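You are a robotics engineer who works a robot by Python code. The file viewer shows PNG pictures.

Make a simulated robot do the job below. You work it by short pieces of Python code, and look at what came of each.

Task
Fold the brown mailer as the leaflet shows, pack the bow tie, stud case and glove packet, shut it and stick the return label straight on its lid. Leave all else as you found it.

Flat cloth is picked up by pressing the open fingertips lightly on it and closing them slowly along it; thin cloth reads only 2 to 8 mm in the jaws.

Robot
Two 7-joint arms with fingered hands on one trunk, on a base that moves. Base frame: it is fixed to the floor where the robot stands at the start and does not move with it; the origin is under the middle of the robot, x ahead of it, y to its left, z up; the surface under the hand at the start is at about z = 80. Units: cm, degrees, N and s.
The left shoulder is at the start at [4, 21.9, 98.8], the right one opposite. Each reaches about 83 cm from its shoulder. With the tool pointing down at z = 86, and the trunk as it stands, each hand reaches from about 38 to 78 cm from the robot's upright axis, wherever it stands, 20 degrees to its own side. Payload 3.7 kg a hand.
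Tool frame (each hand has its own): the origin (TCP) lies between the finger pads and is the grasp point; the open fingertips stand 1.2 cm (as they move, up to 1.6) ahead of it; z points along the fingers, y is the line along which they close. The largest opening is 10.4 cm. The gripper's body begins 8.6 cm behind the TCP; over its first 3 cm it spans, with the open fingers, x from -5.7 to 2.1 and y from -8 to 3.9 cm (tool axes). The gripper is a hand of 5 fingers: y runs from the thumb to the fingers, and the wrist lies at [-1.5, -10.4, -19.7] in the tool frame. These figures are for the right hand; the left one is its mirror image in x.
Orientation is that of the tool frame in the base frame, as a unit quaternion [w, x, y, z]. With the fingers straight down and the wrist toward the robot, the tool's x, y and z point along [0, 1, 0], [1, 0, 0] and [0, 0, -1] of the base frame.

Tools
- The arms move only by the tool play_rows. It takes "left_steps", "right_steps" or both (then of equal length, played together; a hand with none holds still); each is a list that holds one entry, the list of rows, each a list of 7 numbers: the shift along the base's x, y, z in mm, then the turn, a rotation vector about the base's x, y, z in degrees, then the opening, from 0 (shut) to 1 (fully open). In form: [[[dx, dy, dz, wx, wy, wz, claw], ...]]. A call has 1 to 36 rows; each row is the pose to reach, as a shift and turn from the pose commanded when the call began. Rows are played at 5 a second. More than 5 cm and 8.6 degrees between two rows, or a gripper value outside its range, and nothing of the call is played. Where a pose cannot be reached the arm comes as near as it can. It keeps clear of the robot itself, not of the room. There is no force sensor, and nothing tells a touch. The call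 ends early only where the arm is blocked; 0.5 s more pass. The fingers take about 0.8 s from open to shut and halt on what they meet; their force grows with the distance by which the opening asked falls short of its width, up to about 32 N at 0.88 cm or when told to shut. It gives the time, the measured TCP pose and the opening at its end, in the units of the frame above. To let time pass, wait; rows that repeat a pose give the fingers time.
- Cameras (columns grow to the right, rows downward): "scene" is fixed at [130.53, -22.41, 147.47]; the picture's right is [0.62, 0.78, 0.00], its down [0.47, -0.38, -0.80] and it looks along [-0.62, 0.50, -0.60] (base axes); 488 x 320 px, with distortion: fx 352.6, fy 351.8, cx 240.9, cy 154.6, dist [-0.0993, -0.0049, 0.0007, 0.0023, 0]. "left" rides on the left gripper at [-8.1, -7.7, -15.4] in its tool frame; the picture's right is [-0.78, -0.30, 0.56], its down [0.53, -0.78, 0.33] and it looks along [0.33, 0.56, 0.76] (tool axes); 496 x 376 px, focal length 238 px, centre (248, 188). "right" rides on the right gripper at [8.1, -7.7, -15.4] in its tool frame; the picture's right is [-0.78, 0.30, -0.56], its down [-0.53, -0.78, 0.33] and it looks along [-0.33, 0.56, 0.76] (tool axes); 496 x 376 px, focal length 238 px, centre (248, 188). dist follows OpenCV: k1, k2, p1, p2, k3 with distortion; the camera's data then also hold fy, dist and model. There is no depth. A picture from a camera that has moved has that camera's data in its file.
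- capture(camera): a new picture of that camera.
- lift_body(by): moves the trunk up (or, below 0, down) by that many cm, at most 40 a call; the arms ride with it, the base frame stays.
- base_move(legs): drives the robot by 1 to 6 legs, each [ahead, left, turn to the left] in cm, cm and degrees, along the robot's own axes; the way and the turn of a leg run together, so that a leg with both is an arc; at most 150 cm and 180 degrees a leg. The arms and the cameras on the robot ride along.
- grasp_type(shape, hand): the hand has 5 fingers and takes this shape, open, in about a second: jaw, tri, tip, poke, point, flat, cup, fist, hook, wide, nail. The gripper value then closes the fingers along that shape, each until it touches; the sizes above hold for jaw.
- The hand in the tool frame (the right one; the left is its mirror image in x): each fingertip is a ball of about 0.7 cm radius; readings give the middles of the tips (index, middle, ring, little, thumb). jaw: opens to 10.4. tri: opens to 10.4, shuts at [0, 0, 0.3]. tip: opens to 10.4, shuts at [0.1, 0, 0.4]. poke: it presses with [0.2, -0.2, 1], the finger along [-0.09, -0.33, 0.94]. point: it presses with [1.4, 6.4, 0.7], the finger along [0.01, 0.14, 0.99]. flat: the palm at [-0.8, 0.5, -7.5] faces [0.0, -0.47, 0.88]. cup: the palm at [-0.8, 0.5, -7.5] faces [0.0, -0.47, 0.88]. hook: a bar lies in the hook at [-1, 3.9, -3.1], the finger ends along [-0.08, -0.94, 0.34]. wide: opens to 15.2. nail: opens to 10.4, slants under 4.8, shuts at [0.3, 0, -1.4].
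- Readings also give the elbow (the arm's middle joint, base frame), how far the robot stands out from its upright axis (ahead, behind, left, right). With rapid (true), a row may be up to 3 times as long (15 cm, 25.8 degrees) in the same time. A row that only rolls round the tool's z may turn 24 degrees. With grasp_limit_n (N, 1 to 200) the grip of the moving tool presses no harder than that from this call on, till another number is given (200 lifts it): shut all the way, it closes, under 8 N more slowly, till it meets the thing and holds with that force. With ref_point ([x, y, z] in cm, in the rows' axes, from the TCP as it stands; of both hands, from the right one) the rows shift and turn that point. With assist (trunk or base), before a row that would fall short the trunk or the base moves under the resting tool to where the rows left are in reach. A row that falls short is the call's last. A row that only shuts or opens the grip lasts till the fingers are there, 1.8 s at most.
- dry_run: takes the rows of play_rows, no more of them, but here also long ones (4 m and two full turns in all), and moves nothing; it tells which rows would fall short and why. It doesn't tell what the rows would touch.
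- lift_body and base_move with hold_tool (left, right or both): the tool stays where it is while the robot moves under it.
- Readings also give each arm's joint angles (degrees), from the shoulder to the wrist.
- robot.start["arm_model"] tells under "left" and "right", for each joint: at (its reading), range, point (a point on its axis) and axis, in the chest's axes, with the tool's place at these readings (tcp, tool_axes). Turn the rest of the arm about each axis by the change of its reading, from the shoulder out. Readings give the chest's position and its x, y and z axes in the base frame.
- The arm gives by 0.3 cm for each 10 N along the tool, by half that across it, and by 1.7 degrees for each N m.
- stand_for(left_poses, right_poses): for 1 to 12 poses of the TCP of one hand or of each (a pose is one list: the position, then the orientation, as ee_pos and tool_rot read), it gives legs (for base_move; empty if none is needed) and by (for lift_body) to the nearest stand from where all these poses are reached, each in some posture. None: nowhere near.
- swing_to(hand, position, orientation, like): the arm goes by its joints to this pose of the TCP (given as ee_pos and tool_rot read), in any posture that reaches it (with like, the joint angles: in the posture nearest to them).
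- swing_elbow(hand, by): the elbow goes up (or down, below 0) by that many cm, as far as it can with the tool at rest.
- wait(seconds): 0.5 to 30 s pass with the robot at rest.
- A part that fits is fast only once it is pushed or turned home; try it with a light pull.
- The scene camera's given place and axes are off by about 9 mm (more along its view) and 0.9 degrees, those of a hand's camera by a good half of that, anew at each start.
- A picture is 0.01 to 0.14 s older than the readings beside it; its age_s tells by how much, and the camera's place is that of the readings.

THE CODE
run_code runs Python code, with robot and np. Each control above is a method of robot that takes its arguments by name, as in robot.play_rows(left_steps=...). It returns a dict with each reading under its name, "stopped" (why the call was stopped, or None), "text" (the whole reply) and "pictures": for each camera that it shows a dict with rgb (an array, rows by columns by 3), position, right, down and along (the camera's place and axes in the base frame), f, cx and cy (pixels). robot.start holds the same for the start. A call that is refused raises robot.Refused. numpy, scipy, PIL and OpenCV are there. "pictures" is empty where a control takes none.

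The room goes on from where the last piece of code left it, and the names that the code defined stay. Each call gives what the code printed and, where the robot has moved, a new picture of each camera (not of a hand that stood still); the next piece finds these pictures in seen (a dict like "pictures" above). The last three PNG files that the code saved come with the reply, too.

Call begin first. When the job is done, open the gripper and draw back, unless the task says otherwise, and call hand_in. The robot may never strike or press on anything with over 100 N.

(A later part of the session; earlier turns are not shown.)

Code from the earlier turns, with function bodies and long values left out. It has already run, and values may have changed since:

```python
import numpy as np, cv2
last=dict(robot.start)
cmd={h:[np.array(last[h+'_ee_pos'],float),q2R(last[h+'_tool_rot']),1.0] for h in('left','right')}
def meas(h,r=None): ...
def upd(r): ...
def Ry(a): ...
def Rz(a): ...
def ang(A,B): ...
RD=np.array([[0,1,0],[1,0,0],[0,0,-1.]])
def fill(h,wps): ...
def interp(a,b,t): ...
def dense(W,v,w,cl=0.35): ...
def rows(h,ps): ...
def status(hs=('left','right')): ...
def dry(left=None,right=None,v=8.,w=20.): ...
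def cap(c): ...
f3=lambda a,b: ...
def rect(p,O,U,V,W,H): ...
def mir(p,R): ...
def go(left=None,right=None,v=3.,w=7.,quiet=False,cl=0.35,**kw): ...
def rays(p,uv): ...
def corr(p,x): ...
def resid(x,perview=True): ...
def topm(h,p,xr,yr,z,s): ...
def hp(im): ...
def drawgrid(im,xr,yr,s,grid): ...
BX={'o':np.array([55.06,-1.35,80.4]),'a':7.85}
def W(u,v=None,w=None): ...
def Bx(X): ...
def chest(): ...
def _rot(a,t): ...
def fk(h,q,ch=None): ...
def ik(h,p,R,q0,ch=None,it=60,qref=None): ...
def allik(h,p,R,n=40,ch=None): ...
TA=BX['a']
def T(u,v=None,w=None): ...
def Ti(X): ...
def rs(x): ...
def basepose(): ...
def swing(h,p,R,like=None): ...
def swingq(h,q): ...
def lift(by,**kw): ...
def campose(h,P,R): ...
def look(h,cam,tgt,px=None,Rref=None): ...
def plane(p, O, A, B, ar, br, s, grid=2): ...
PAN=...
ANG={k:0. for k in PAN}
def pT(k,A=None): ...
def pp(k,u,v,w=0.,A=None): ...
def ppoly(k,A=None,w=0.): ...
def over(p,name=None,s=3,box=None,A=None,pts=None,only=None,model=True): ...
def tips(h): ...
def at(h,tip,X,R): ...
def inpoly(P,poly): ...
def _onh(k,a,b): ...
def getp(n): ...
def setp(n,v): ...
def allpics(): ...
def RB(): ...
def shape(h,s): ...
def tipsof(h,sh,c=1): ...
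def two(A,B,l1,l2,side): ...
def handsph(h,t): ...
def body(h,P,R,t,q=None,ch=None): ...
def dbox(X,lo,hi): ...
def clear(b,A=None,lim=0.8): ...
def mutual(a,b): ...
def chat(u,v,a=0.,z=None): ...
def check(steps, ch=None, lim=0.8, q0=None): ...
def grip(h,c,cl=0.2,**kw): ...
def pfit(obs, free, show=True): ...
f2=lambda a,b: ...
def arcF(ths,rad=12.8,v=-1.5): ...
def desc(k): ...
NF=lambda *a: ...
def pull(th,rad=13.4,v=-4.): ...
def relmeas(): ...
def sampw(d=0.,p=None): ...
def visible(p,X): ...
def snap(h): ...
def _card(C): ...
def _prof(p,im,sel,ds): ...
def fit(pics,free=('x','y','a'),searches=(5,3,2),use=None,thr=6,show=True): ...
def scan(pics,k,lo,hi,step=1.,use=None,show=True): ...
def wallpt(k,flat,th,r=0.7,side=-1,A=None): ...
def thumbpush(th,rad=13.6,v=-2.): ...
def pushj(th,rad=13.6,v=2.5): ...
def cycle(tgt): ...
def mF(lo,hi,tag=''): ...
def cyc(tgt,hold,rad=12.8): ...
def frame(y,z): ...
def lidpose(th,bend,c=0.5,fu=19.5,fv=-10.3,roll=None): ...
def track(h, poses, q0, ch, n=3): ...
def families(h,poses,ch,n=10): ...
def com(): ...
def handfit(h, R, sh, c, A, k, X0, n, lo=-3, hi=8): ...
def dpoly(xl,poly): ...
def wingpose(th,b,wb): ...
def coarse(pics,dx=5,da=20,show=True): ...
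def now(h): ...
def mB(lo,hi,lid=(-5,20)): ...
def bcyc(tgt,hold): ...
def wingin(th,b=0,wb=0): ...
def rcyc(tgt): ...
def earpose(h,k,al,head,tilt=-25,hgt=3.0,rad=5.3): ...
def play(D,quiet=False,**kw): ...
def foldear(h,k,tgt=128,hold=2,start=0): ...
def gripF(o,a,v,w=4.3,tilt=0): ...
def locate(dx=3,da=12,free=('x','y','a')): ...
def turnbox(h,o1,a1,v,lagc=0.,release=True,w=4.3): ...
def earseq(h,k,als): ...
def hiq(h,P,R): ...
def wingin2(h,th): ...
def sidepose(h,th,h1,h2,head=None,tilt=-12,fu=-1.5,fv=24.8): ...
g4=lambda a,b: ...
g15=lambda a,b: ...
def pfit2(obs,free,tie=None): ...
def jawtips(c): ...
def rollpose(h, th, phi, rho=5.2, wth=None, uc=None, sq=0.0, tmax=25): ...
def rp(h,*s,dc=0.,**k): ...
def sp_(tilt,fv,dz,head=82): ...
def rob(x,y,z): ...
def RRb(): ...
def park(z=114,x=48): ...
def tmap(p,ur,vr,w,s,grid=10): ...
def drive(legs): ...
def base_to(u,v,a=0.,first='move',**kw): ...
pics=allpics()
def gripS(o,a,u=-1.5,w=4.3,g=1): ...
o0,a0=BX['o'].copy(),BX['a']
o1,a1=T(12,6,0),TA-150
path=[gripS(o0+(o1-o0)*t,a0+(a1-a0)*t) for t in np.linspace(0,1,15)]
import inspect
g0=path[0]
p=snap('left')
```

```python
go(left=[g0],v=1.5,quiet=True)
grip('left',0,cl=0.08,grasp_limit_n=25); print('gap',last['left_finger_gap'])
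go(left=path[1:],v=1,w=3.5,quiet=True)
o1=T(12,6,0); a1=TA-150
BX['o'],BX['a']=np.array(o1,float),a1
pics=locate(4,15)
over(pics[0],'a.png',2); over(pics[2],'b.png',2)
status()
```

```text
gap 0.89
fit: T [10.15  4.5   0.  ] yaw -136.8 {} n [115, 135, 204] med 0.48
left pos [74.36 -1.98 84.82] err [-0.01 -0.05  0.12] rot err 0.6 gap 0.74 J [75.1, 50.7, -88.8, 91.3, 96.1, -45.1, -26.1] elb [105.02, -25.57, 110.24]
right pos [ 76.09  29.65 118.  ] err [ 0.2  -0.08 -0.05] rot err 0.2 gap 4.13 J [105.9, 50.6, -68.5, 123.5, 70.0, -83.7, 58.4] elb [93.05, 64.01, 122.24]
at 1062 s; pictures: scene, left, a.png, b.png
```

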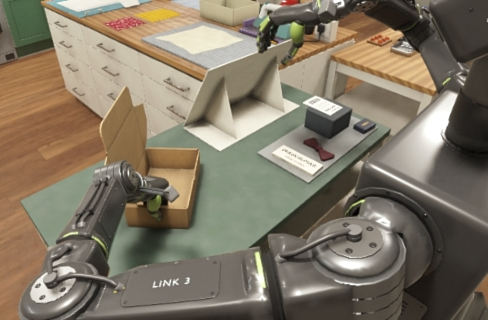

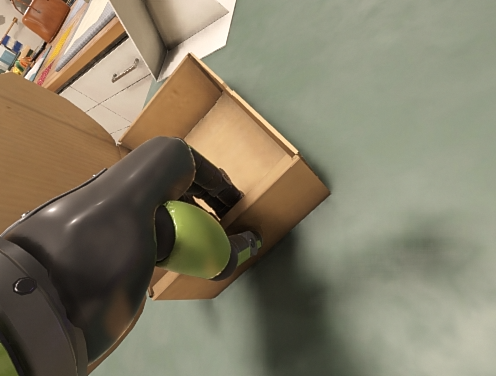

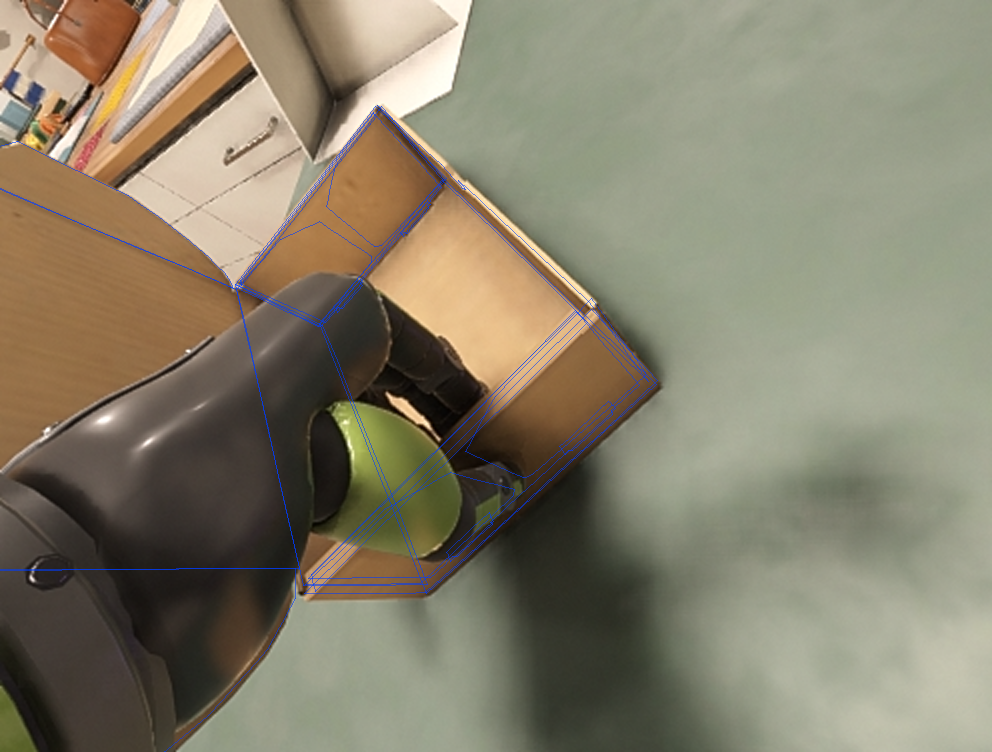

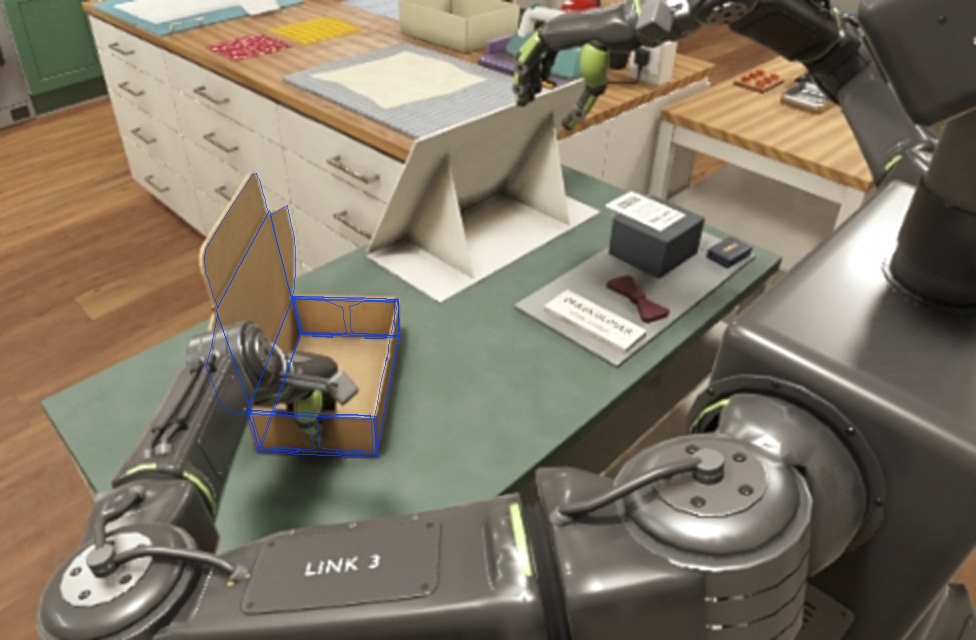

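```python
grip('left',0.4,cl=0.1)
go(left=[(cmd['left'][0]+[0,0,9],None)],v=1.5,quiet=True)
pics=locate(2,8,('x','y','a','F','B','lid'))
over(pics[0],'a.png',2,model=False); over(pics[1],'b.png',2)
status()
```

```text
fit: T [10.23  4.61  0.  ] yaw -137.0 {'F': (90.0, 0.3), 'B': (86.1, 0.8), 'lid': (1.1, 1.1)} n [116, 126, 159] med 0.37
left pos [74.47 -2.05 93.88] err [ 0.1  -0.12  0.18] rot err 0.2 gap 3.95 J [84.3, 52.4, -85.8, 95.0, 99.1, -54.9, -21.4] elb [105.19, -26.11, 113.85]
right pos [ 76.09  29.65 118.  ] err [ 0.2  -0.08 -0.05] rot err 0.1 gap 4.13 J [105.7, 50.7, -68.6, 123.7, 69.8, -83.5, 58.5] elb [93.21, 63.91, 122.13]
at 1066 s; pictures: scene, left, a.png, b.png
```

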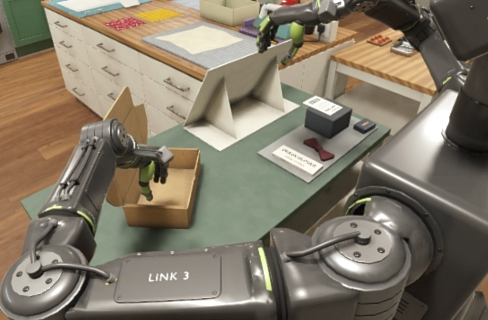

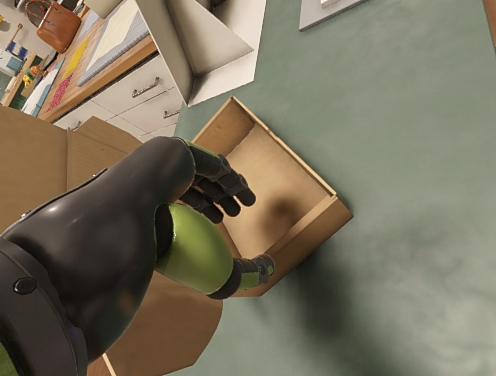

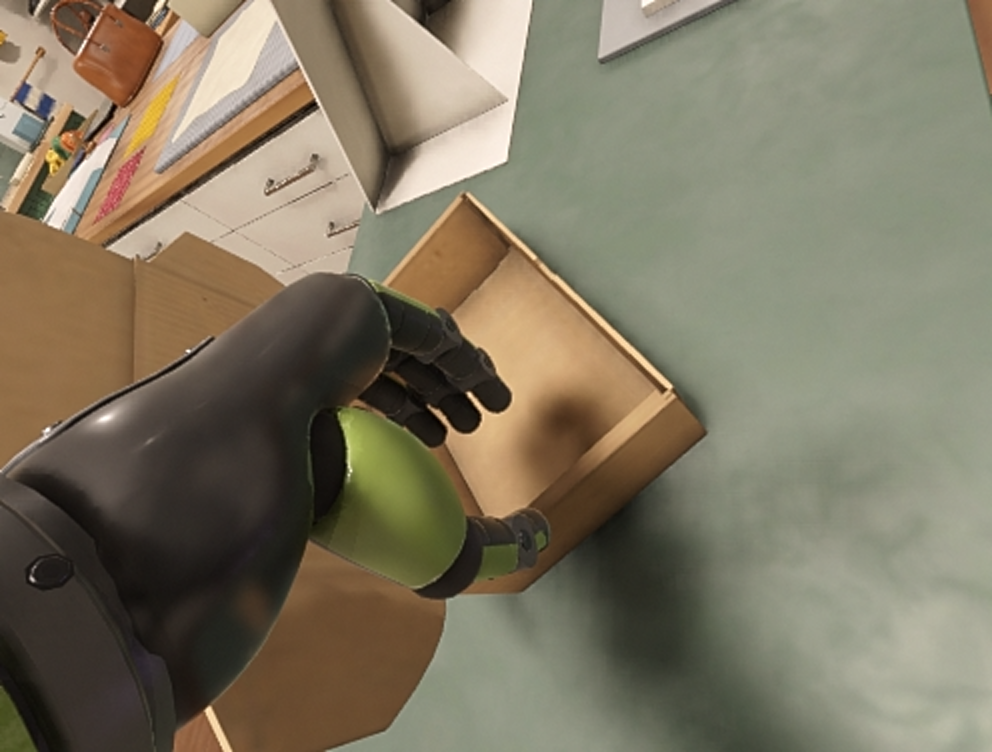

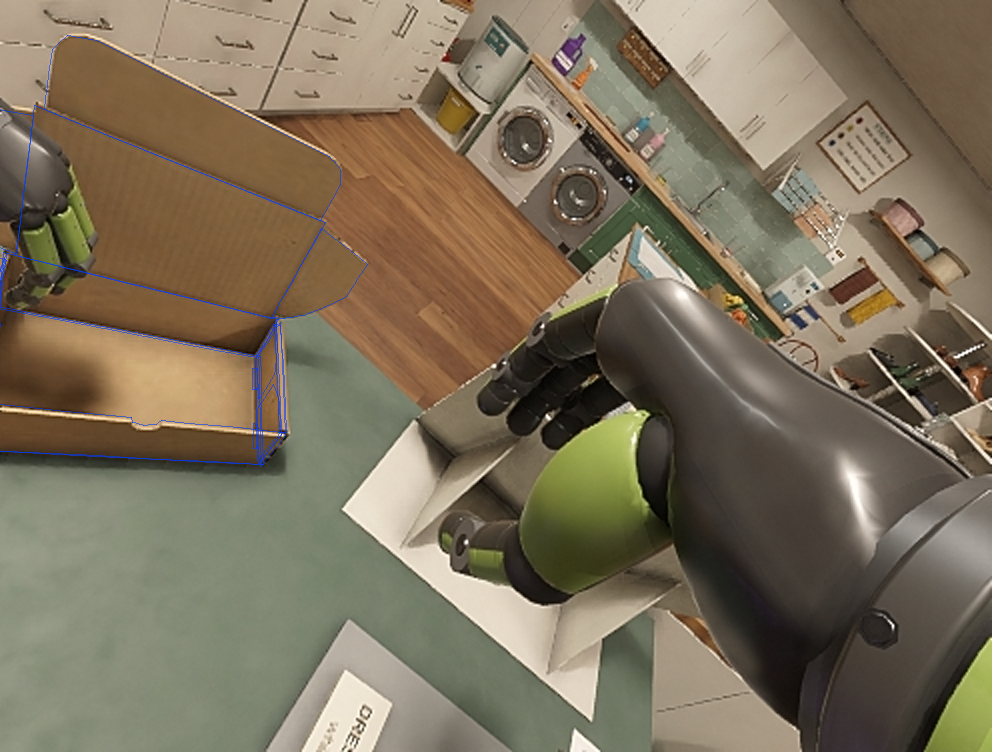

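```python
print(PAN['wL'], PAN['tuck'], PAN['lid'])
park(118,46)
o0,a0=BX['o'].copy(),BX['a']; o1=T(15,-1,0); a1=TA-184
for t in (0,.5,1):
    BX['o'],BX['a']=o0+(o1-o0)*t,a0+(a1-a0)*t
    P,R=gripF(BX['o'],BX['a'],-3.5)
    check([{'right':(P,R,'jaw',0.4),'left':(*cmd['left'][:2],'jaw',0.4)}])
BX['o'],BX['a']=o0,a0
```

```text
('lid', (0, 10.7), (0, 1), [(14.8, 10.7), (15.1, 12), (16.5, 13.8), (18.5, 15.4), (21.1, 16.85), (26.5, 16.85), (28.5, 10.7)]) ('lid', (29.25, 0), (1, 0), [(29.25, -10.2), (33.8, -10.2), (35.2, -9.6), (35.8, -8.2), (35.8, 8.2), (35.2, 9.6), (33.8, 10.2), (29.25, 10.2)]) ('B', (14.6, 0), (1, 0), [(14.6, -10.7), (29.25, -10.7), (29.25, 10.7), (14.6, 10.7)])
0   L [91, 46, -50, 124, 65, -94, 53] {} R [66, 16, -72, 75, 56, -58, 14] {} M('th2', 'cam', 16.7)
0   L [91, 46, -50, 124, 65, -94, 53] {} R [62, 9, -75, 87, 32, -75, 54] {} M('th2', 'cam', 12.9)
0   L [91, 46, -50, 124, 65, -94, 53] {} R [62, -6, -79, 81, 23, -94, 82] {} M('th2', 'fore', 9.3)
at 1068 s; pictures: scene, right, left
```

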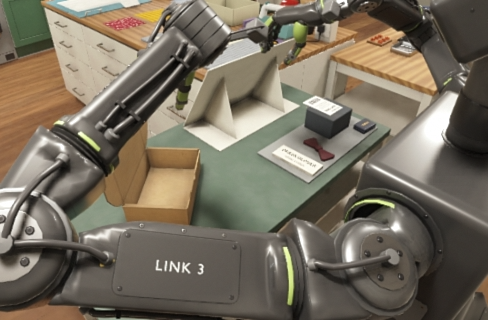

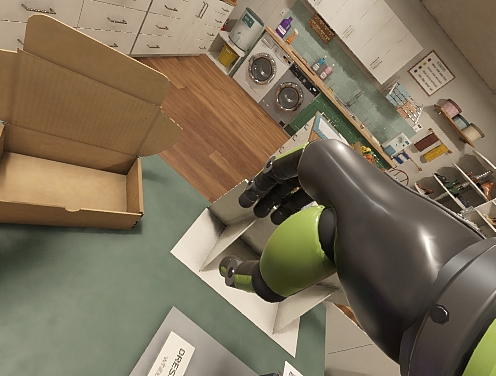

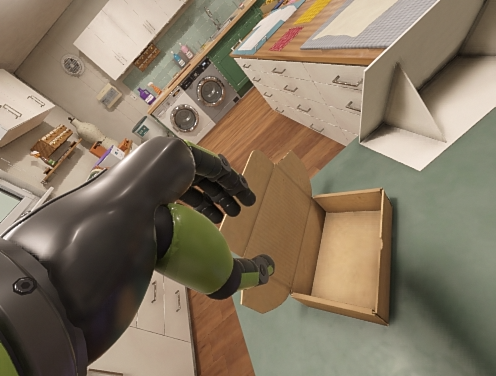

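```python
base_to(71.2,14.2,197)
o1=T(17,-4,0); a1=TA-163
pics=turnbox('right',o1,a1,-3.5,lagc=-3)
over(pics[0],'a.png',2); over(pics[1],'b.png',2)
print(basepose())
```

```text
base [70.6 14.4  0. ] -163.0 None {} [51.4, 34.9, 53.2, 52.6]
gap 0.68
fit: T [16.05 -6.8   0.  ] yaw -181.3 {} n [48, 43, 10] med 0.66
[ 123.03   22.58 -155.1 ]
at 1085 s; pictures: scene, right, left, a.png, b.png
```

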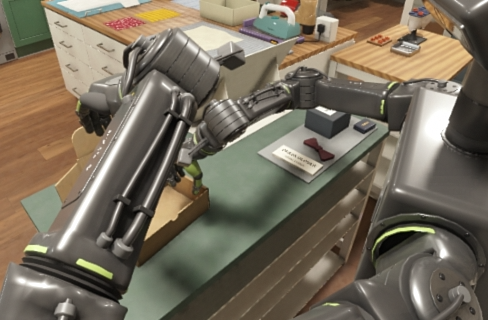

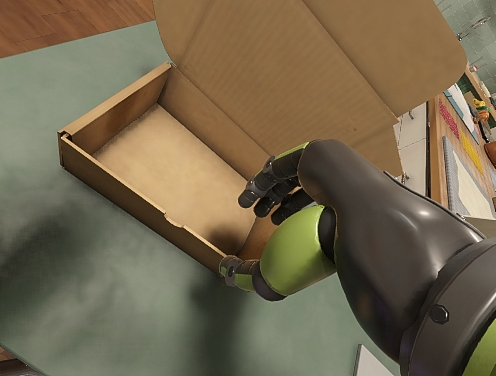

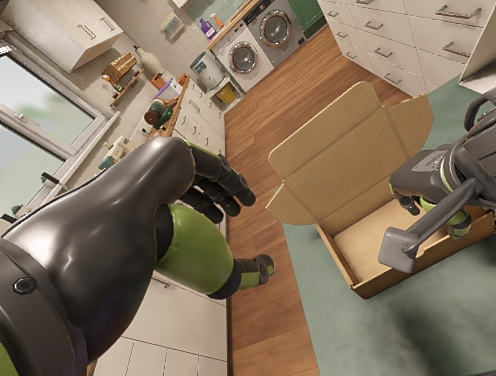

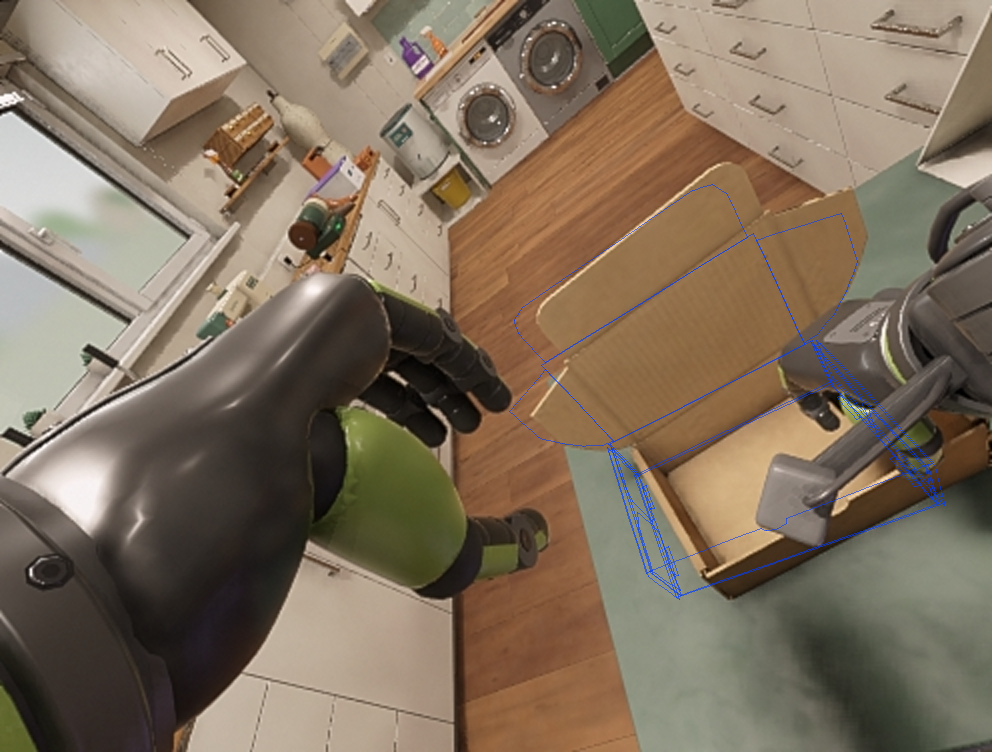

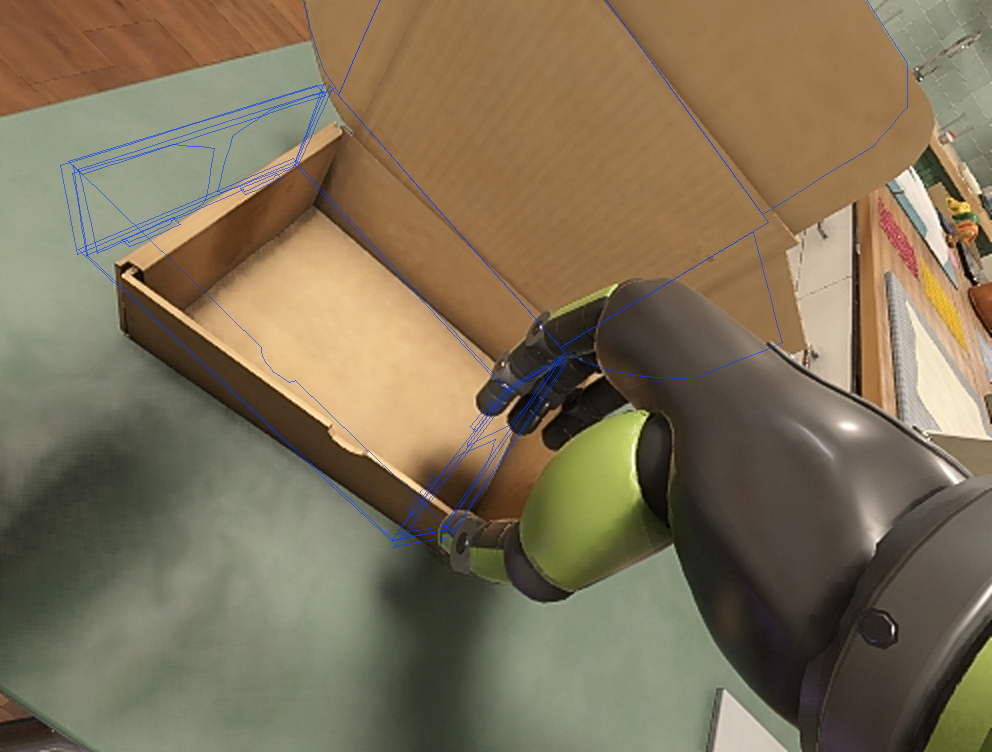

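```python
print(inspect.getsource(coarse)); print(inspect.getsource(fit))
BX['o'],BX['a']=T(16.5,-3.5,0),TA-161
coarse(pics[:2],3,10); fit(pics[:2],('x','y','a','F','B','lid'))
over(pics[0],'a.png',2); over(pics[1],'b.png',2)
```

```text
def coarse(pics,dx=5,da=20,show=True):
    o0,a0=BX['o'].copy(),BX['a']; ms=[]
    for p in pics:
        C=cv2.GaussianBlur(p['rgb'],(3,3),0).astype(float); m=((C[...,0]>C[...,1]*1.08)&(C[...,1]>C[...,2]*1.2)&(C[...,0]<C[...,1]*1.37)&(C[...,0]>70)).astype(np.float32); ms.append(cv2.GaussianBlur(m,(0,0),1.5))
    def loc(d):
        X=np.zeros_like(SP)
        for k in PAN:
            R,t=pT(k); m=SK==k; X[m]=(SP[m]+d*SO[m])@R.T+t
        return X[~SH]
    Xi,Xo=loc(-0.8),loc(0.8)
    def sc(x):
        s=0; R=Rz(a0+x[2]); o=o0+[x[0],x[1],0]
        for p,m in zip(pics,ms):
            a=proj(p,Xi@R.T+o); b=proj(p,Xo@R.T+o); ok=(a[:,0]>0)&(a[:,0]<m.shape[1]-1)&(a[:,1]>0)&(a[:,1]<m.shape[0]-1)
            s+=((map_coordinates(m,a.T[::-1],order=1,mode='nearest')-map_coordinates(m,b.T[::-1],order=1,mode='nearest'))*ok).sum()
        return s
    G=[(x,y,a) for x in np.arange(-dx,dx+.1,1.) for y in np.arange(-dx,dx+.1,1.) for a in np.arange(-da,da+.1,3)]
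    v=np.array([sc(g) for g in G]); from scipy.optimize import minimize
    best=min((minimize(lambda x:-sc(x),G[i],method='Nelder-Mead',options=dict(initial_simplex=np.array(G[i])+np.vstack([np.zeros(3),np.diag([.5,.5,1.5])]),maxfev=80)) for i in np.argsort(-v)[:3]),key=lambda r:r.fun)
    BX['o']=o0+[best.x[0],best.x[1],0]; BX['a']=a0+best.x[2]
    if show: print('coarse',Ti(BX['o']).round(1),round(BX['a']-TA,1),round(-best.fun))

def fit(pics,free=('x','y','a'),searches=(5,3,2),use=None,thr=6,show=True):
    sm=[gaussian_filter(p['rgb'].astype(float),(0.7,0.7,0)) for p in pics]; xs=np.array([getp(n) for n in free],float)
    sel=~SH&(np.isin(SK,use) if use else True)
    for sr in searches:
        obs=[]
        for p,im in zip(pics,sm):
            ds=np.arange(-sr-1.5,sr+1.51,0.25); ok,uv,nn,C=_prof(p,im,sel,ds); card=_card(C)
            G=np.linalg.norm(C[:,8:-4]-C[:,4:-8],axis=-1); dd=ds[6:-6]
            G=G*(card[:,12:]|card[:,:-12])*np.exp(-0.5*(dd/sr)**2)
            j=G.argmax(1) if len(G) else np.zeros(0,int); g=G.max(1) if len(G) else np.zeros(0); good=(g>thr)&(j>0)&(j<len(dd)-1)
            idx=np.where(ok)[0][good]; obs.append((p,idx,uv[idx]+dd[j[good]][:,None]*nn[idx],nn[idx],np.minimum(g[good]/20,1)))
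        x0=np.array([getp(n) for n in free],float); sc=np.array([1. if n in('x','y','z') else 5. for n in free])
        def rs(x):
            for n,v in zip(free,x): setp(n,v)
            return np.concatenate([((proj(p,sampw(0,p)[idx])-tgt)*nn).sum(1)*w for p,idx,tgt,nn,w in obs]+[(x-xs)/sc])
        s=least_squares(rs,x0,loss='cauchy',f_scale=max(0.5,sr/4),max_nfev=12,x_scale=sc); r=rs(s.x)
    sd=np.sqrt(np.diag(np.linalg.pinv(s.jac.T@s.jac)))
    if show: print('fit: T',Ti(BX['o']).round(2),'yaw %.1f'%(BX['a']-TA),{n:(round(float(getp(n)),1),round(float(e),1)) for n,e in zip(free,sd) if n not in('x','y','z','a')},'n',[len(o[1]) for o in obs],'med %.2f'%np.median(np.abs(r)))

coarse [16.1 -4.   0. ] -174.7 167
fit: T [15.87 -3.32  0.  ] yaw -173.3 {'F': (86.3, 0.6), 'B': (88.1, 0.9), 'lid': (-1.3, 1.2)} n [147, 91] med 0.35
at 1085 s; pictures: a.png, b.png
```

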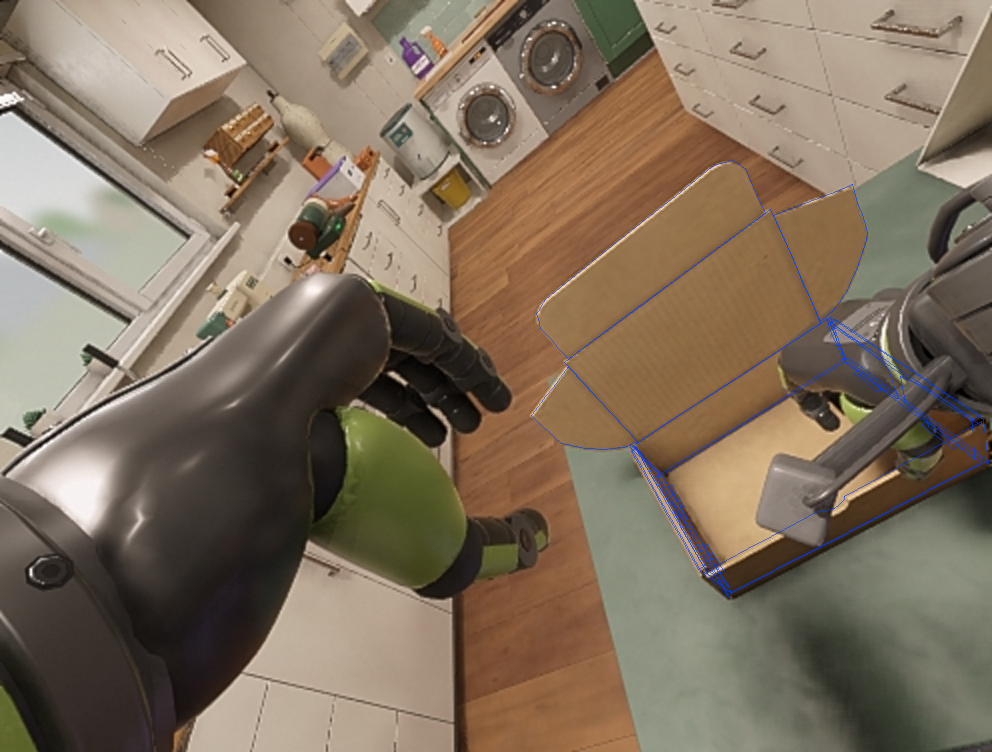

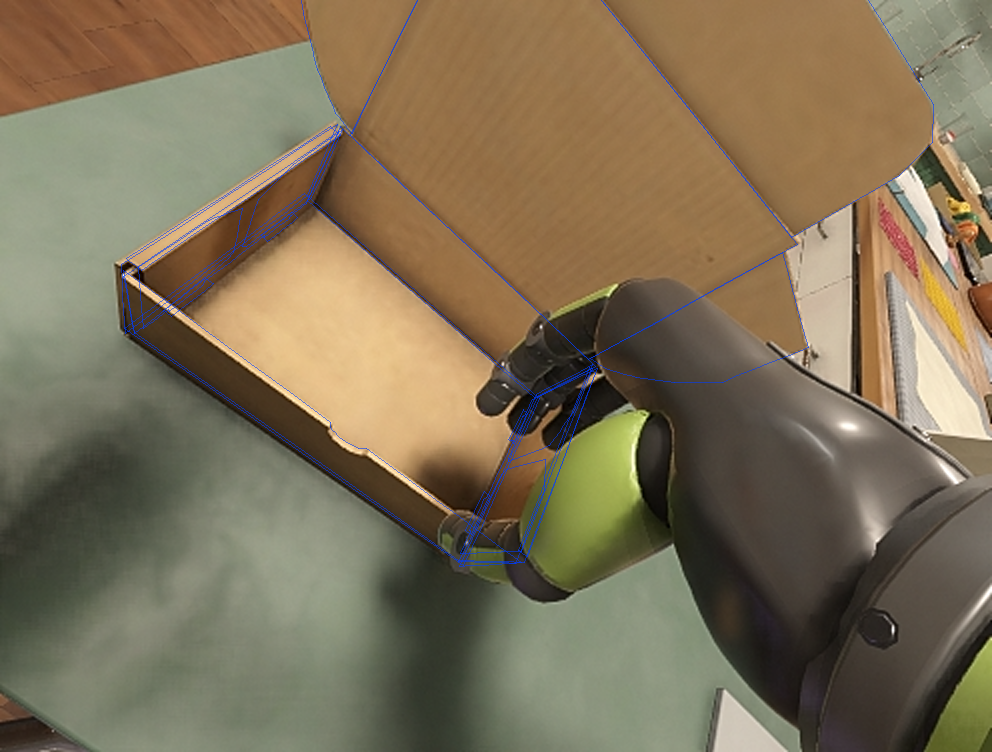

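```python
park(118,46)
base_to(71.5,3.2,186.7,first='turn')
def hpics(): return [snap('left'),snap('right')]
def tuckpose(th,r=4.8,v=-7.6,beta=30,lead=0,lid=None):
    A=dict(ANG); A['tuck']=th
    if lid is not None: A['lid']=lid
    P=pp('tuck',29.25+r,v,-0.15,A); A['tuck']=th+lead; Rk=RB()@pT('tuck',A)[0]; b=np.radians(beta)
    return P,Rk@frame([0,0,-1],[-np.sin(b),np.cos(b),0])
def holdpose(h,u,v,yaw,tilt,c=0.72,press=0.):
    R=RB()@Rz(yaw)@Ry(-tilt)@RD; t=tipsof(h,'jaw',c)@R.T
    return W(np.array([u,v,0.]))+[0,0,0.72-press-t[:,2].min()],R
for yaw,tilt in((0,0),(-30,0),(-45,0)):
    H=holdpose('left',-0.5,4,yaw,tilt)
    print(yaw,tilt,(Bx(H[0]+tipsof('left','jaw',.72)@H[1].T)).round(1).tolist())
    check([{'left':(*H,'jaw',0.72),'right':(*tuckpose(t),'jaw',0.03),'A':{'tuck':t}} for t in(0,35,70,105)])
```

```text
base [72.   3.2  0. ] -173.0 None {} [52.0, 34.4, 52.8, 51.8]
0 0 [[3.9, 3.4, 0.7], [3.8, 5.1, 0.7], [3.9, 6.8, 1.1], [3.8, 8.2, 2.8], [-4.9, 4.0, 0.9]]
0 {'tuck': 0}  L [57, 18, -71, 87, 25, -77, 64] {'base': ('mid2', 0.1), 'table': ('mid2', 0.2)} R [64, 31, -42, 74, 83, -53, 47] {'tuck': ('mid2', -0.1)} M('cam', 'th2', 15.8)
1 {'tuck': 35}  L [57, 18, -71, 87, 25, -77, 64] {'base': ('mid2', 0.1), 'table': ('mid2', 0.2)} R [46, 35, -37, 91, 83, -24, 20] {'tuck': ('mid2', -0.1)} M('cam', 'th1', 11.9)
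2 {'tuck': 70}  L [57, 18, -71, 87, 25, -77, 64] {'base': ('mid2', 0.1), 'table': ('mid2', 0.2)} R [27, 4, 3, 84, 105, -48, -60] {'tuck': ('mid2', -0.1)} M('cam', 'th1', 8.6)
3 {'tuck': 105}  L [57, 18, -71, 87, 25, -77, 64] {'base': ('mid2', 0.1), 'table': ('mid2', 0.2)} R [38, -2, 15, 51, 122, -83, -113] {'tuck': ('mid2', -0.1)} M('cam', 'idx1', 8.9)
-30 0 [[3.0, 1.3, 0.7], [3.8, 2.8, 0.7], [4.7, 4.2, 1.1], [5.3, 5.5, 2.8], [-4.3, 6.2, 0.9]]
0 {'tuck': 0}  L [59, 24, -71, 85, 44, -59, 30] {'base': ('mid2', 0.1), 'table': ('mid2', 0.2)} R [64, 31, -42, 74, 83, -53, 47] {'tuck': ('mid2', -0.1)} M('palm', 'ring2', 17.7)
1 {'tuck': 35}  L [59, 24, -71, 85, 44, -59, 30] {'base': ('mid2', 0.1), 'table': ('mid2', 0.2)} R [46, 35, -37, 91, 83, -24, 20] {'tuck': ('mid2', -0.1)} M('palm', 'th2', 16.5)
2 {'tuck': 70}  L [59, 24, -71, 85, 44, -59, 30] {'base': ('mid2', 0.1), 'table': ('mid2', 0.2)} R [27, 4, 3, 84, 105, -48, -60] {'tuck': ('mid2', -0.1)} M('cam', 'cam', 13.2)
3 {'tuck': 105}  L [59, 24, -71, 85, 44, -59, 30] {'base': ('mid2', 0.1), 'table': ('mid2', 0.2)} R [38, -2, 15, 51, 122, -83, -113] {'tuck': ('mid2', -0.1)} M('palm', 'th2', 12.3)
-45 0 [[2.2, 0.5, 0.7], [3.3, 1.7, 0.7], [4.6, 2.8, 1.1], [5.5, 4.0, 2.8], [-3.6, 7.1, 0.9]]
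0 {'tuck': 0}  L [60, 25, -71, 81, 58, -53, 8] {'base': ('mid2', 0.1), 'table': ('mid2', 0.2)} R [64, 31, -42, 74, 83, -53, 47] {'tuck': ('mid2', -0.1)} M('palm', 'ring2', 17.7)
1 {'tuck': 35}  L [60, 25, -71, 81, 58, -53, 8] {'base': ('mid2', 0.1), 'table': ('mid2', 0.2)} R [46, 35, -37, 91, 83, -24, 20] {'tuck': ('mid2', -0.1)} M('palm', 'th2', 16.5)
2 {'tuck': 70}  L [60, 25, -71, 81, 58, -53, 8] {'base': ('mid2', 0.1), 'table': ('mid2', 0.2)} R [27, 4, 3, 84, 105, -48, -60] {'tuck': ('mid2', -0.1)} M('palm', 'th2', 14.3)
3 {'tuck': 105}  L [60, 25, -71, 81, 58, -53, 8] {'base': ('mid2', 0.1), 'table': ('mid2', 0.2)} R [38, -2, 15, 51, 122, -83, -113] {'tuck': ('mid2', -0.1)} M('palm', 'th2', 12.1)
at 1090 s; pictures: scene, right, left
```

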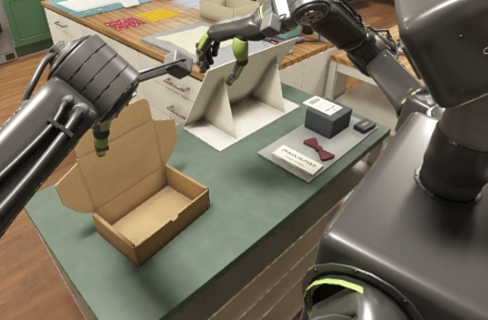

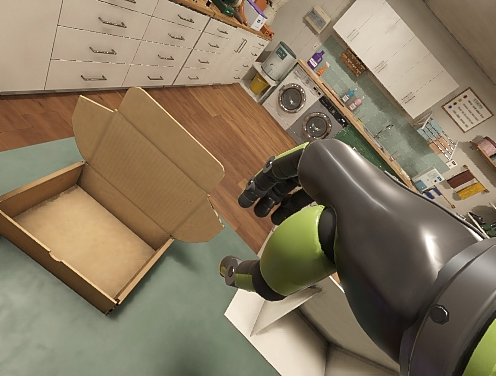

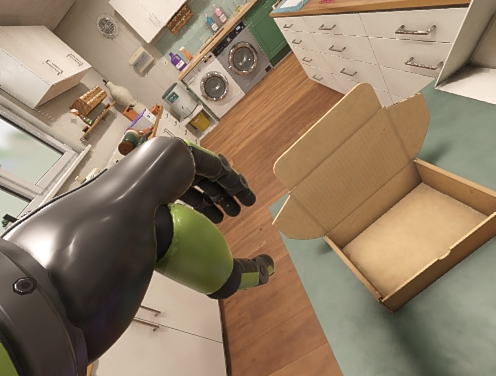

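```python
pics=allpics(); fit(pics,('x','y','a','F','B','lid','tuck','wL','wR'))
H=holdpose('left',-0.5,5,-20,0)
print([ (j['range']) for j in robot.start['arm_model']['right']['joints']] if 'joints' in robot.start['arm_model']['right'] else robot.start['arm_model']['right'].keys())
for beta in (10,20):
    print(beta)
    seq=[(t,l) for t,l in((0,0),(20,5),(45,0),(70,-10),(90,-15),(105,-20))]
    check([{'left':(*H,'jaw',0.72),'right':(*tuckpose(t,beta=beta,lead=l),'jaw',0.03),'A':{'tuck':t}} for t,l in seq])
    print(dry(right=[tuckpose(t,beta=beta,lead=l) for t,l in seq]))
```

```text
fit: T [15.95 -3.33  0.  ] yaw -173.0 {'F': (84.8, 0.6), 'B': (87.3, 1.1), 'lid': (-0.5, 1.4), 'tuck': (-1.7, 1.8), 'wL': (-0.1, 1.5), 'wR': (3.1, 1.4)} n [206, 219, 171] med 0.27
dict_keys(['at', 'range', 'point', 'axis', 'slides', 'tcp', 'tool_axes'])
10
0 {'tuck': 0}  L [57, 24, -70, 88, 36, -64, 43] {'base': ('mid2', 0.1), 'table': ('mid2', 0.2)} R [53, 27, -31, 73, 95, -45, 39] {'lid': ('lit2', 0.5), 'tuck': ('mid2', -0.1)} M('palm', 'ring2', 17.7)
1 {'tuck': 20}  L [57, 24, -70, 88, 36, -64, 43] {'base': ('mid2', 0.1), 'table': ('mid2', 0.2)} R [42, 20, -17, 75, 102, -43, 3] {'tuck': ('th2', -0.2)} M('cam', 'th2', 17.4)
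2 {'tuck': 45}  L [57, 24, -70, 88, 36, -64, 43] {'base': ('mid2', 0.1), 'table': ('mid2', 0.2)} R [37, 11, -4, 73, 109, -52, -29] {'lid': ('lit2', 0.7), 'tuck': ('mid2', -0.1)} M('cam', 'th2', 15.6)
3 {'tuck': 70}  L [57, 24, -70, 88, 36, -64, 43] {'base': ('mid2', 0.1), 'table': ('mid2', 0.2)} R [36, 5, 3, 66, 115, -63, -52] {'lid': ('lit2', 0.1), 'tuck': ('ring2', -0.6), 'wR': ('lit2', 0.8)} M('cam', 'th2', 14.1)
4 {'tuck': 90}  L [57, 24, -70, 88, 36, -64, 43] {'base': ('mid2', 0.1), 'table': ('mid2', 0.2)} R [40, 3, 7, 53, 120, -76, -74] {'lid': ('lit2', -0.0), 'tuck': ('lit2', -0.7), 'wR': ('lit2', 0.3)} M('cam', 'th2', 13.6)
5 {'tuck': 105}  L [57, 24, -70, 88, 36, -64, 43] {'base': ('mid2', 0.1), 'table': ('mid2', 0.2)} R [45, 3, 8, 40, 123, -86, -89] {'lid': ('lit2', -0.1), 'tuck': ('ring2', -0.7), 'wR': ('lit2', -0.1)} M('palm', 'th2', 13.0)
every row is in reach
right fingertips at the last pose, as now bent (base frame): [[65.8, 3.5, 103.7], [64.1, 3.4, 103.5], [62.4, 3.6, 103.4], [60.8, 4.7, 103.3], [66.0, 3.8, 98.0]]
20
0 {'tuck': 0}  L [57, 24, -70, 88, 36, -64, 43] {'base': ('mid2', 0.1), 'table': ('mid2', 0.2)} R [59, 30, -37, 73, 89, -49, 43] {'tuck': ('mid2', -0.1)} M('palm', 'ring2', 18.0)
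1 {'tuck': 20}  L [57, 24, -70, 88, 36, -64, 43] {'base': ('mid2', 0.1), 'table': ('mid2', 0.2)} R [46, 28, -28, 82, 93, -36, 15] {'tuck': ('th2', -0.2)} M('cam', 'th2', 17.4)
2 {'tuck': 45}  L [57, 24, -70, 88, 36, -64, 43] {'base': ('mid2', 0.1), 'table': ('mid2', 0.2)} R [35, 17, -11, 82, 101, -41, -21] {'tuck': ('mid2', -0.1)} M('cam', 'th1', 15.3)
3 {'tuck': 70}  L [57, 24, -70, 88, 36, -64, 43] {'base': ('mid2', 0.1), 'table': ('mid2', 0.2)} R [31, 7, 1, 78, 108, -52, -48] {'lid': ('lit2', 0.5), 'tuck': ('ring2', -0.6)} M('cam', 'th1', 13.8)
4 {'tuck': 90}  L [57, 24, -70, 88, 36, -64, 43] {'base': ('mid2', 0.1), 'table': ('mid2', 0.2)} R [33, 2, 8, 68, 115, -65, -72] {'lid': ('lit2', 0.4), 'tuck': ('ring2', -0.6), 'wR': ('lit2', 0.7)} M('cam', 'th2', 13.4)
5 {'tuck': 105}  L [57, 24, -70, 88, 36, -64, 43] {'base': ('mid2', 0.1), 'table': ('mid2', 0.2)} R [36, 1, 10, 57, 119, -75, -87] {'lid': ('lit2', 0.3), 'tuck': ('ring2', -0.7), 'wR': ('lit2', 0.4)} M('palm', 'th2', 13.0)
every row is in reach
right fingertips at the last pose, as now bent (base frame): [[65.8, 3.4, 103.7], [64.1, 3.6, 103.5], [62.4, 4.1, 103.4], [61.0, 5.4, 103.4], [66.0, 3.8, 98.0]]
at 1090 s; pictures: scene
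```

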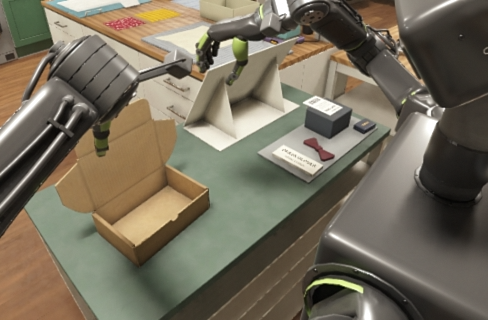

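```python
ANG['tuck']=0; ANG['wL']=1; ANG['wR']=2; ANG['lid']=-1.5
H=holdpose('left',-0.5,5,-20,0)
P,R=tuckpose(0,beta=20)
go(left=[(H[0]+RB()@[-6,0,22],H[1],0.72),(H[0]+[0,0,9],H[1],0.72)],right=[(P-9*R[:,2]+[0,0,5],R,0.4),(P-6*R[:,2],R,0.4)],quiet=True)
go(left=[(H[0]+[0,0,0.5],H[1])],right=[(P,R)],v=1.5,quiet=True)
go(left=[(H[0]+[0,0,-0.5],H[1])],v=0.3,quiet=True)
pics=allpics(); fit(pics,('x','y','a','lid','tuck'))
over(pics[1],'a.png',2,pts=tips('right')); status()
print(Bx(tips('left')).round(2)); print(Bx(tips('right')).round(2))
```

```text
fit: T [15.95 -3.26  0.  ] yaw -173.1 {'lid': (-1.1, 0.3), 'tuck': (1.0, 1.0)} n [49, 71, 168] med 0.27
left pos [72.95 -6.87 81.6 ] err [-0.13  0.31  0.62] rot err 0.4 gap 7.47 J [77.0, 25.4, -99.5, 87.7, 45.1, -51.5, 60.4] elb [103.07, -29.38, 109.45]
right pos [ 60.51   2.61 106.81] err [0.11 0.12 0.07] rot err 0.2 gap 4.1 J [61.7, 31.3, -42.5, 72.0, 93.0, -46.9, 43.9] elb [88.18, 40.0, 104.72]
[[ 3.47  2.65  0.86]
 [ 3.95  4.33  0.94]
 [ 4.69  5.76  1.15]
 [ 5.32  7.26  2.61]
 [-4.71  6.29  0.88]]
[[ 11.85  -7.    26.65]
 [ 11.87  -7.68  25.  ]
 [ 11.72  -8.53  23.56]
 [ 11.86 -10.18  22.55]
 [  6.3   -7.32  26.46]]
at 1097 s; pictures: scene, right, left, a.png
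```

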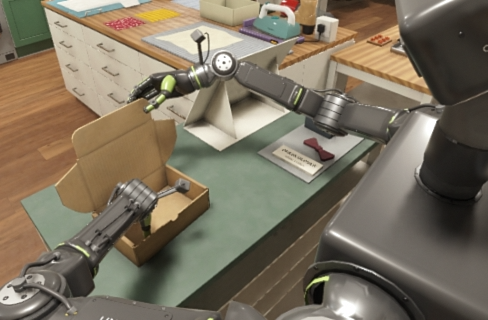

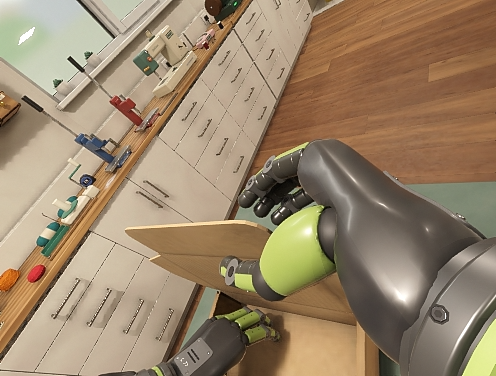

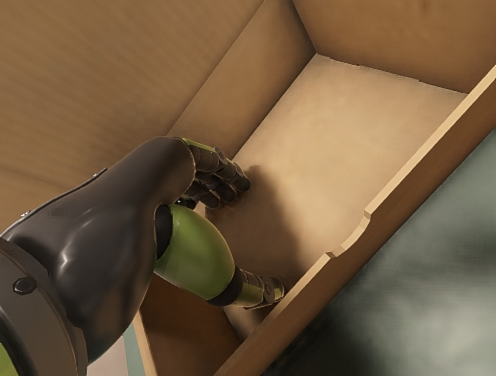

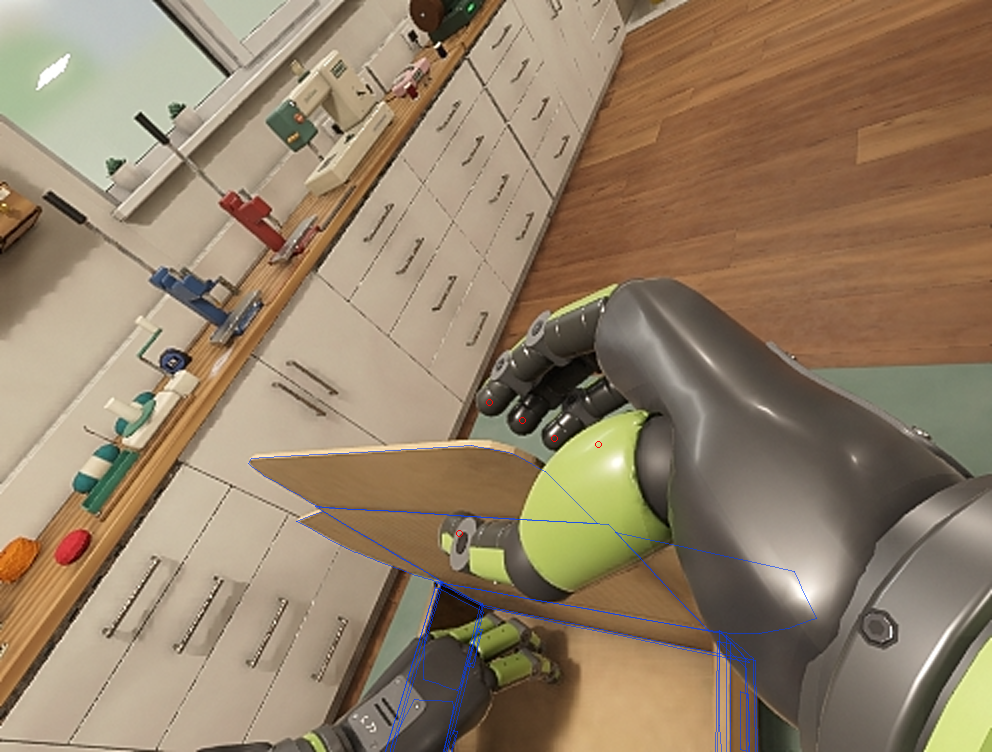

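```python
grip('right',0,cl=0.08,grasp_limit_n=30); print('gap',last['right_finger_gap'])
go(right=[tuckpose(t,beta=20,lead=l) for t,l in((0,6),(8,8),(16,8),(25,6),(35,3),(45,0))],v=0.8,w=3,quiet=True)
pics=allpics(); ANG['tuck']=45; fit(pics,('x','y','a','lid','tuck','B'))
over(pics[1],'a.png',2,pts=tips('right')); over(pics[2],'b.png',4,(20,60,260,280)); status()
```

```text
gap 0.04
fit: T [15.94 -3.38  0.  ] yaw -173.2 {'lid': (6.8, 1.0), 'tuck': (17.1, 0.9), 'B': (86.1, 0.6)} n [52, 69, 169] med 0.27
left pos [72.92 -6.85 81.6 ] err [-0.16  0.33  0.62] rot err 0.4 gap 7.14 J [76.9, 25.3, -99.4, 87.2, 45.3, -51.1, 60.1] elb [103.26, -29.37, 109.28]
right pos [ 63.91   3.64 106.29] err [0.   0.13 0.72] rot err 0.8 gap 0.0 J [36.8, 22.2, -18.1, 82.5, 109.1, -34.6, -21.7] elb [95.03, 37.61, 93.93]
at 1105 s; pictures: scene, right, left, a.png, b.png
```

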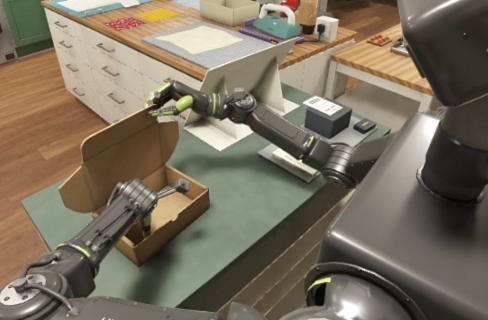

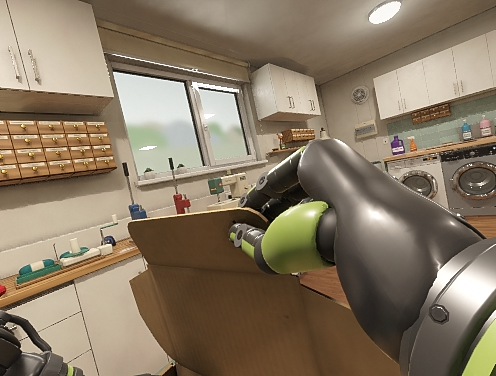

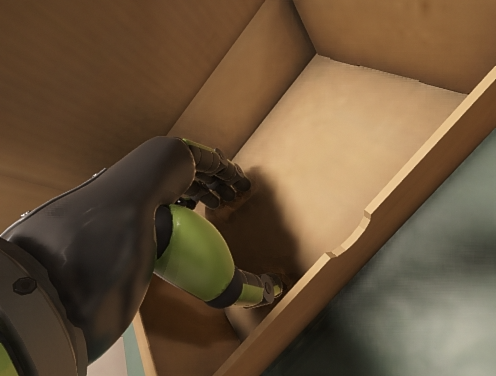

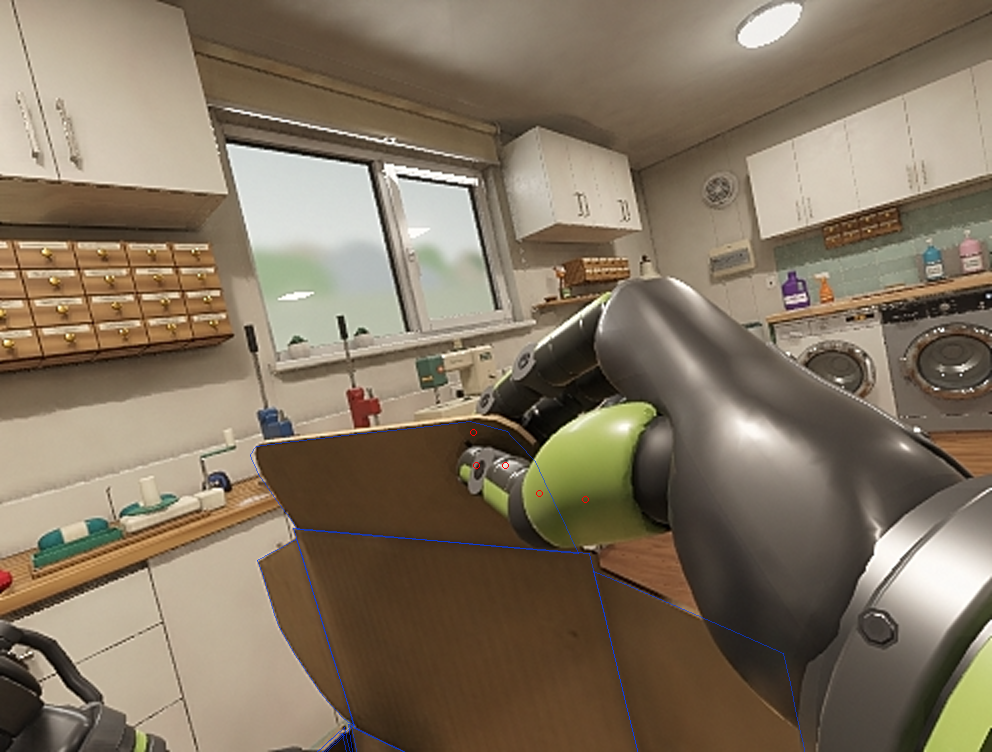

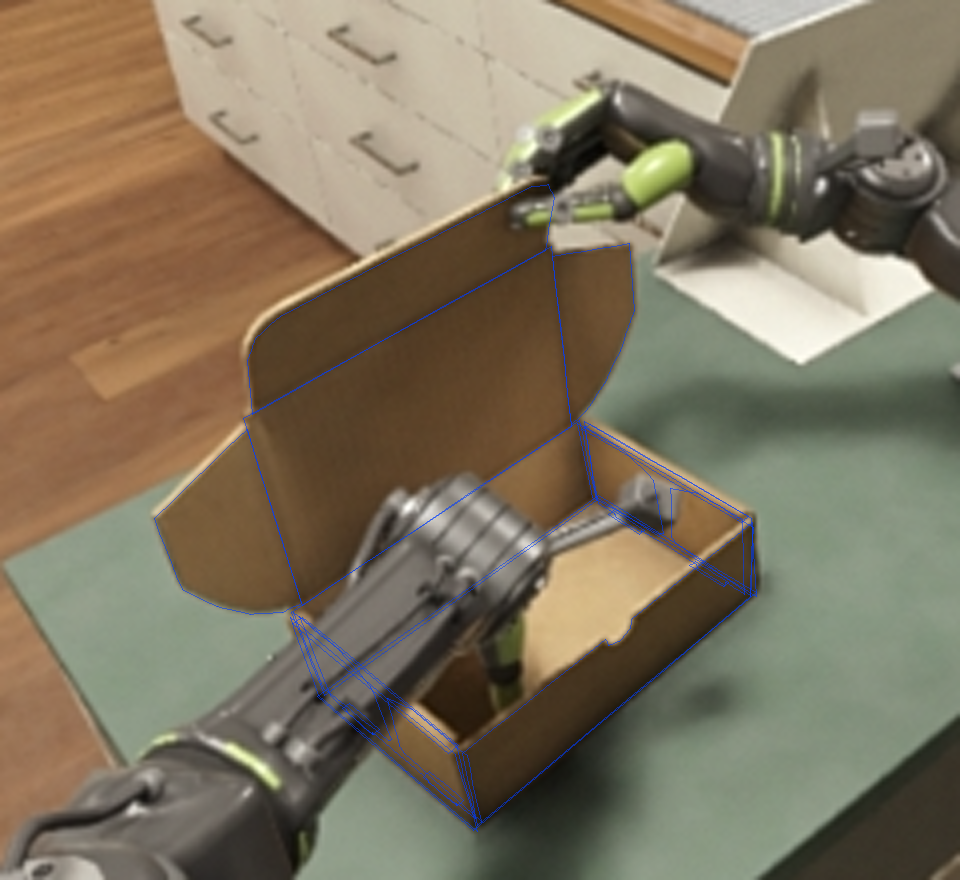

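```python
def loc(k,X): 
    R,t=pT(k); return (Bx(X)-t)@R
print((loc('tuck',tips('right'))-[29.25,0,0]).round(2))
print((loc('tuck',cmd['right'][0])-[29.25,0,0]).round(2),(loc('tuck',meas('right')[0])-[29.25,0,0]).round(2))
upd(robot.wait(seconds=2)); status()
pics=allpics(); fit(pics,('x','y','a','lid','tuck','B'))
print((loc('tuck',tips('right'))-[29.25,0,0]).round(2))
```

```text
[[  5.47  -7.14  -0.91]
 [  3.75  -7.93  -0.9 ]
 [  2.25  -8.93  -0.91]
 [  1.43 -10.5   -1.53]
 [  4.71  -7.64   0.26]]
[ 3.93 -7.71  0.1 ] [ 4.62 -7.83 -0.11]
left pos [72.92 -6.85 81.6 ] err [-0.16  0.33  0.62] rot err 0.5 gap 7.14 J [76.9, 25.3, -99.4, 87.1, 45.3, -51.1, 60.1] elb [103.26, -29.37, 109.28]
right pos [ 63.89   3.64 106.3 ] err [-0.02  0.13  0.73] rot err 0.8 gap 0.0 J [36.9, 22.2, -18.1, 82.4, 109.1, -34.7, -21.6] elb [95.07, 37.83, 93.95]
fit: T [15.94 -3.38  0.  ] yaw -173.2 {'lid': (6.7, 0.8), 'tuck': (17.8, 0.8), 'B': (86.0, 0.5)} n [52, 70, 170] med 0.26
[[  5.49  -7.14  -0.89]
 [  3.79  -7.86  -0.95]
 [  2.33  -8.93  -0.99]
 [  1.44 -10.5   -1.49]
 [  4.66  -7.61   0.23]]
at 1107 s; pictures: scene
```

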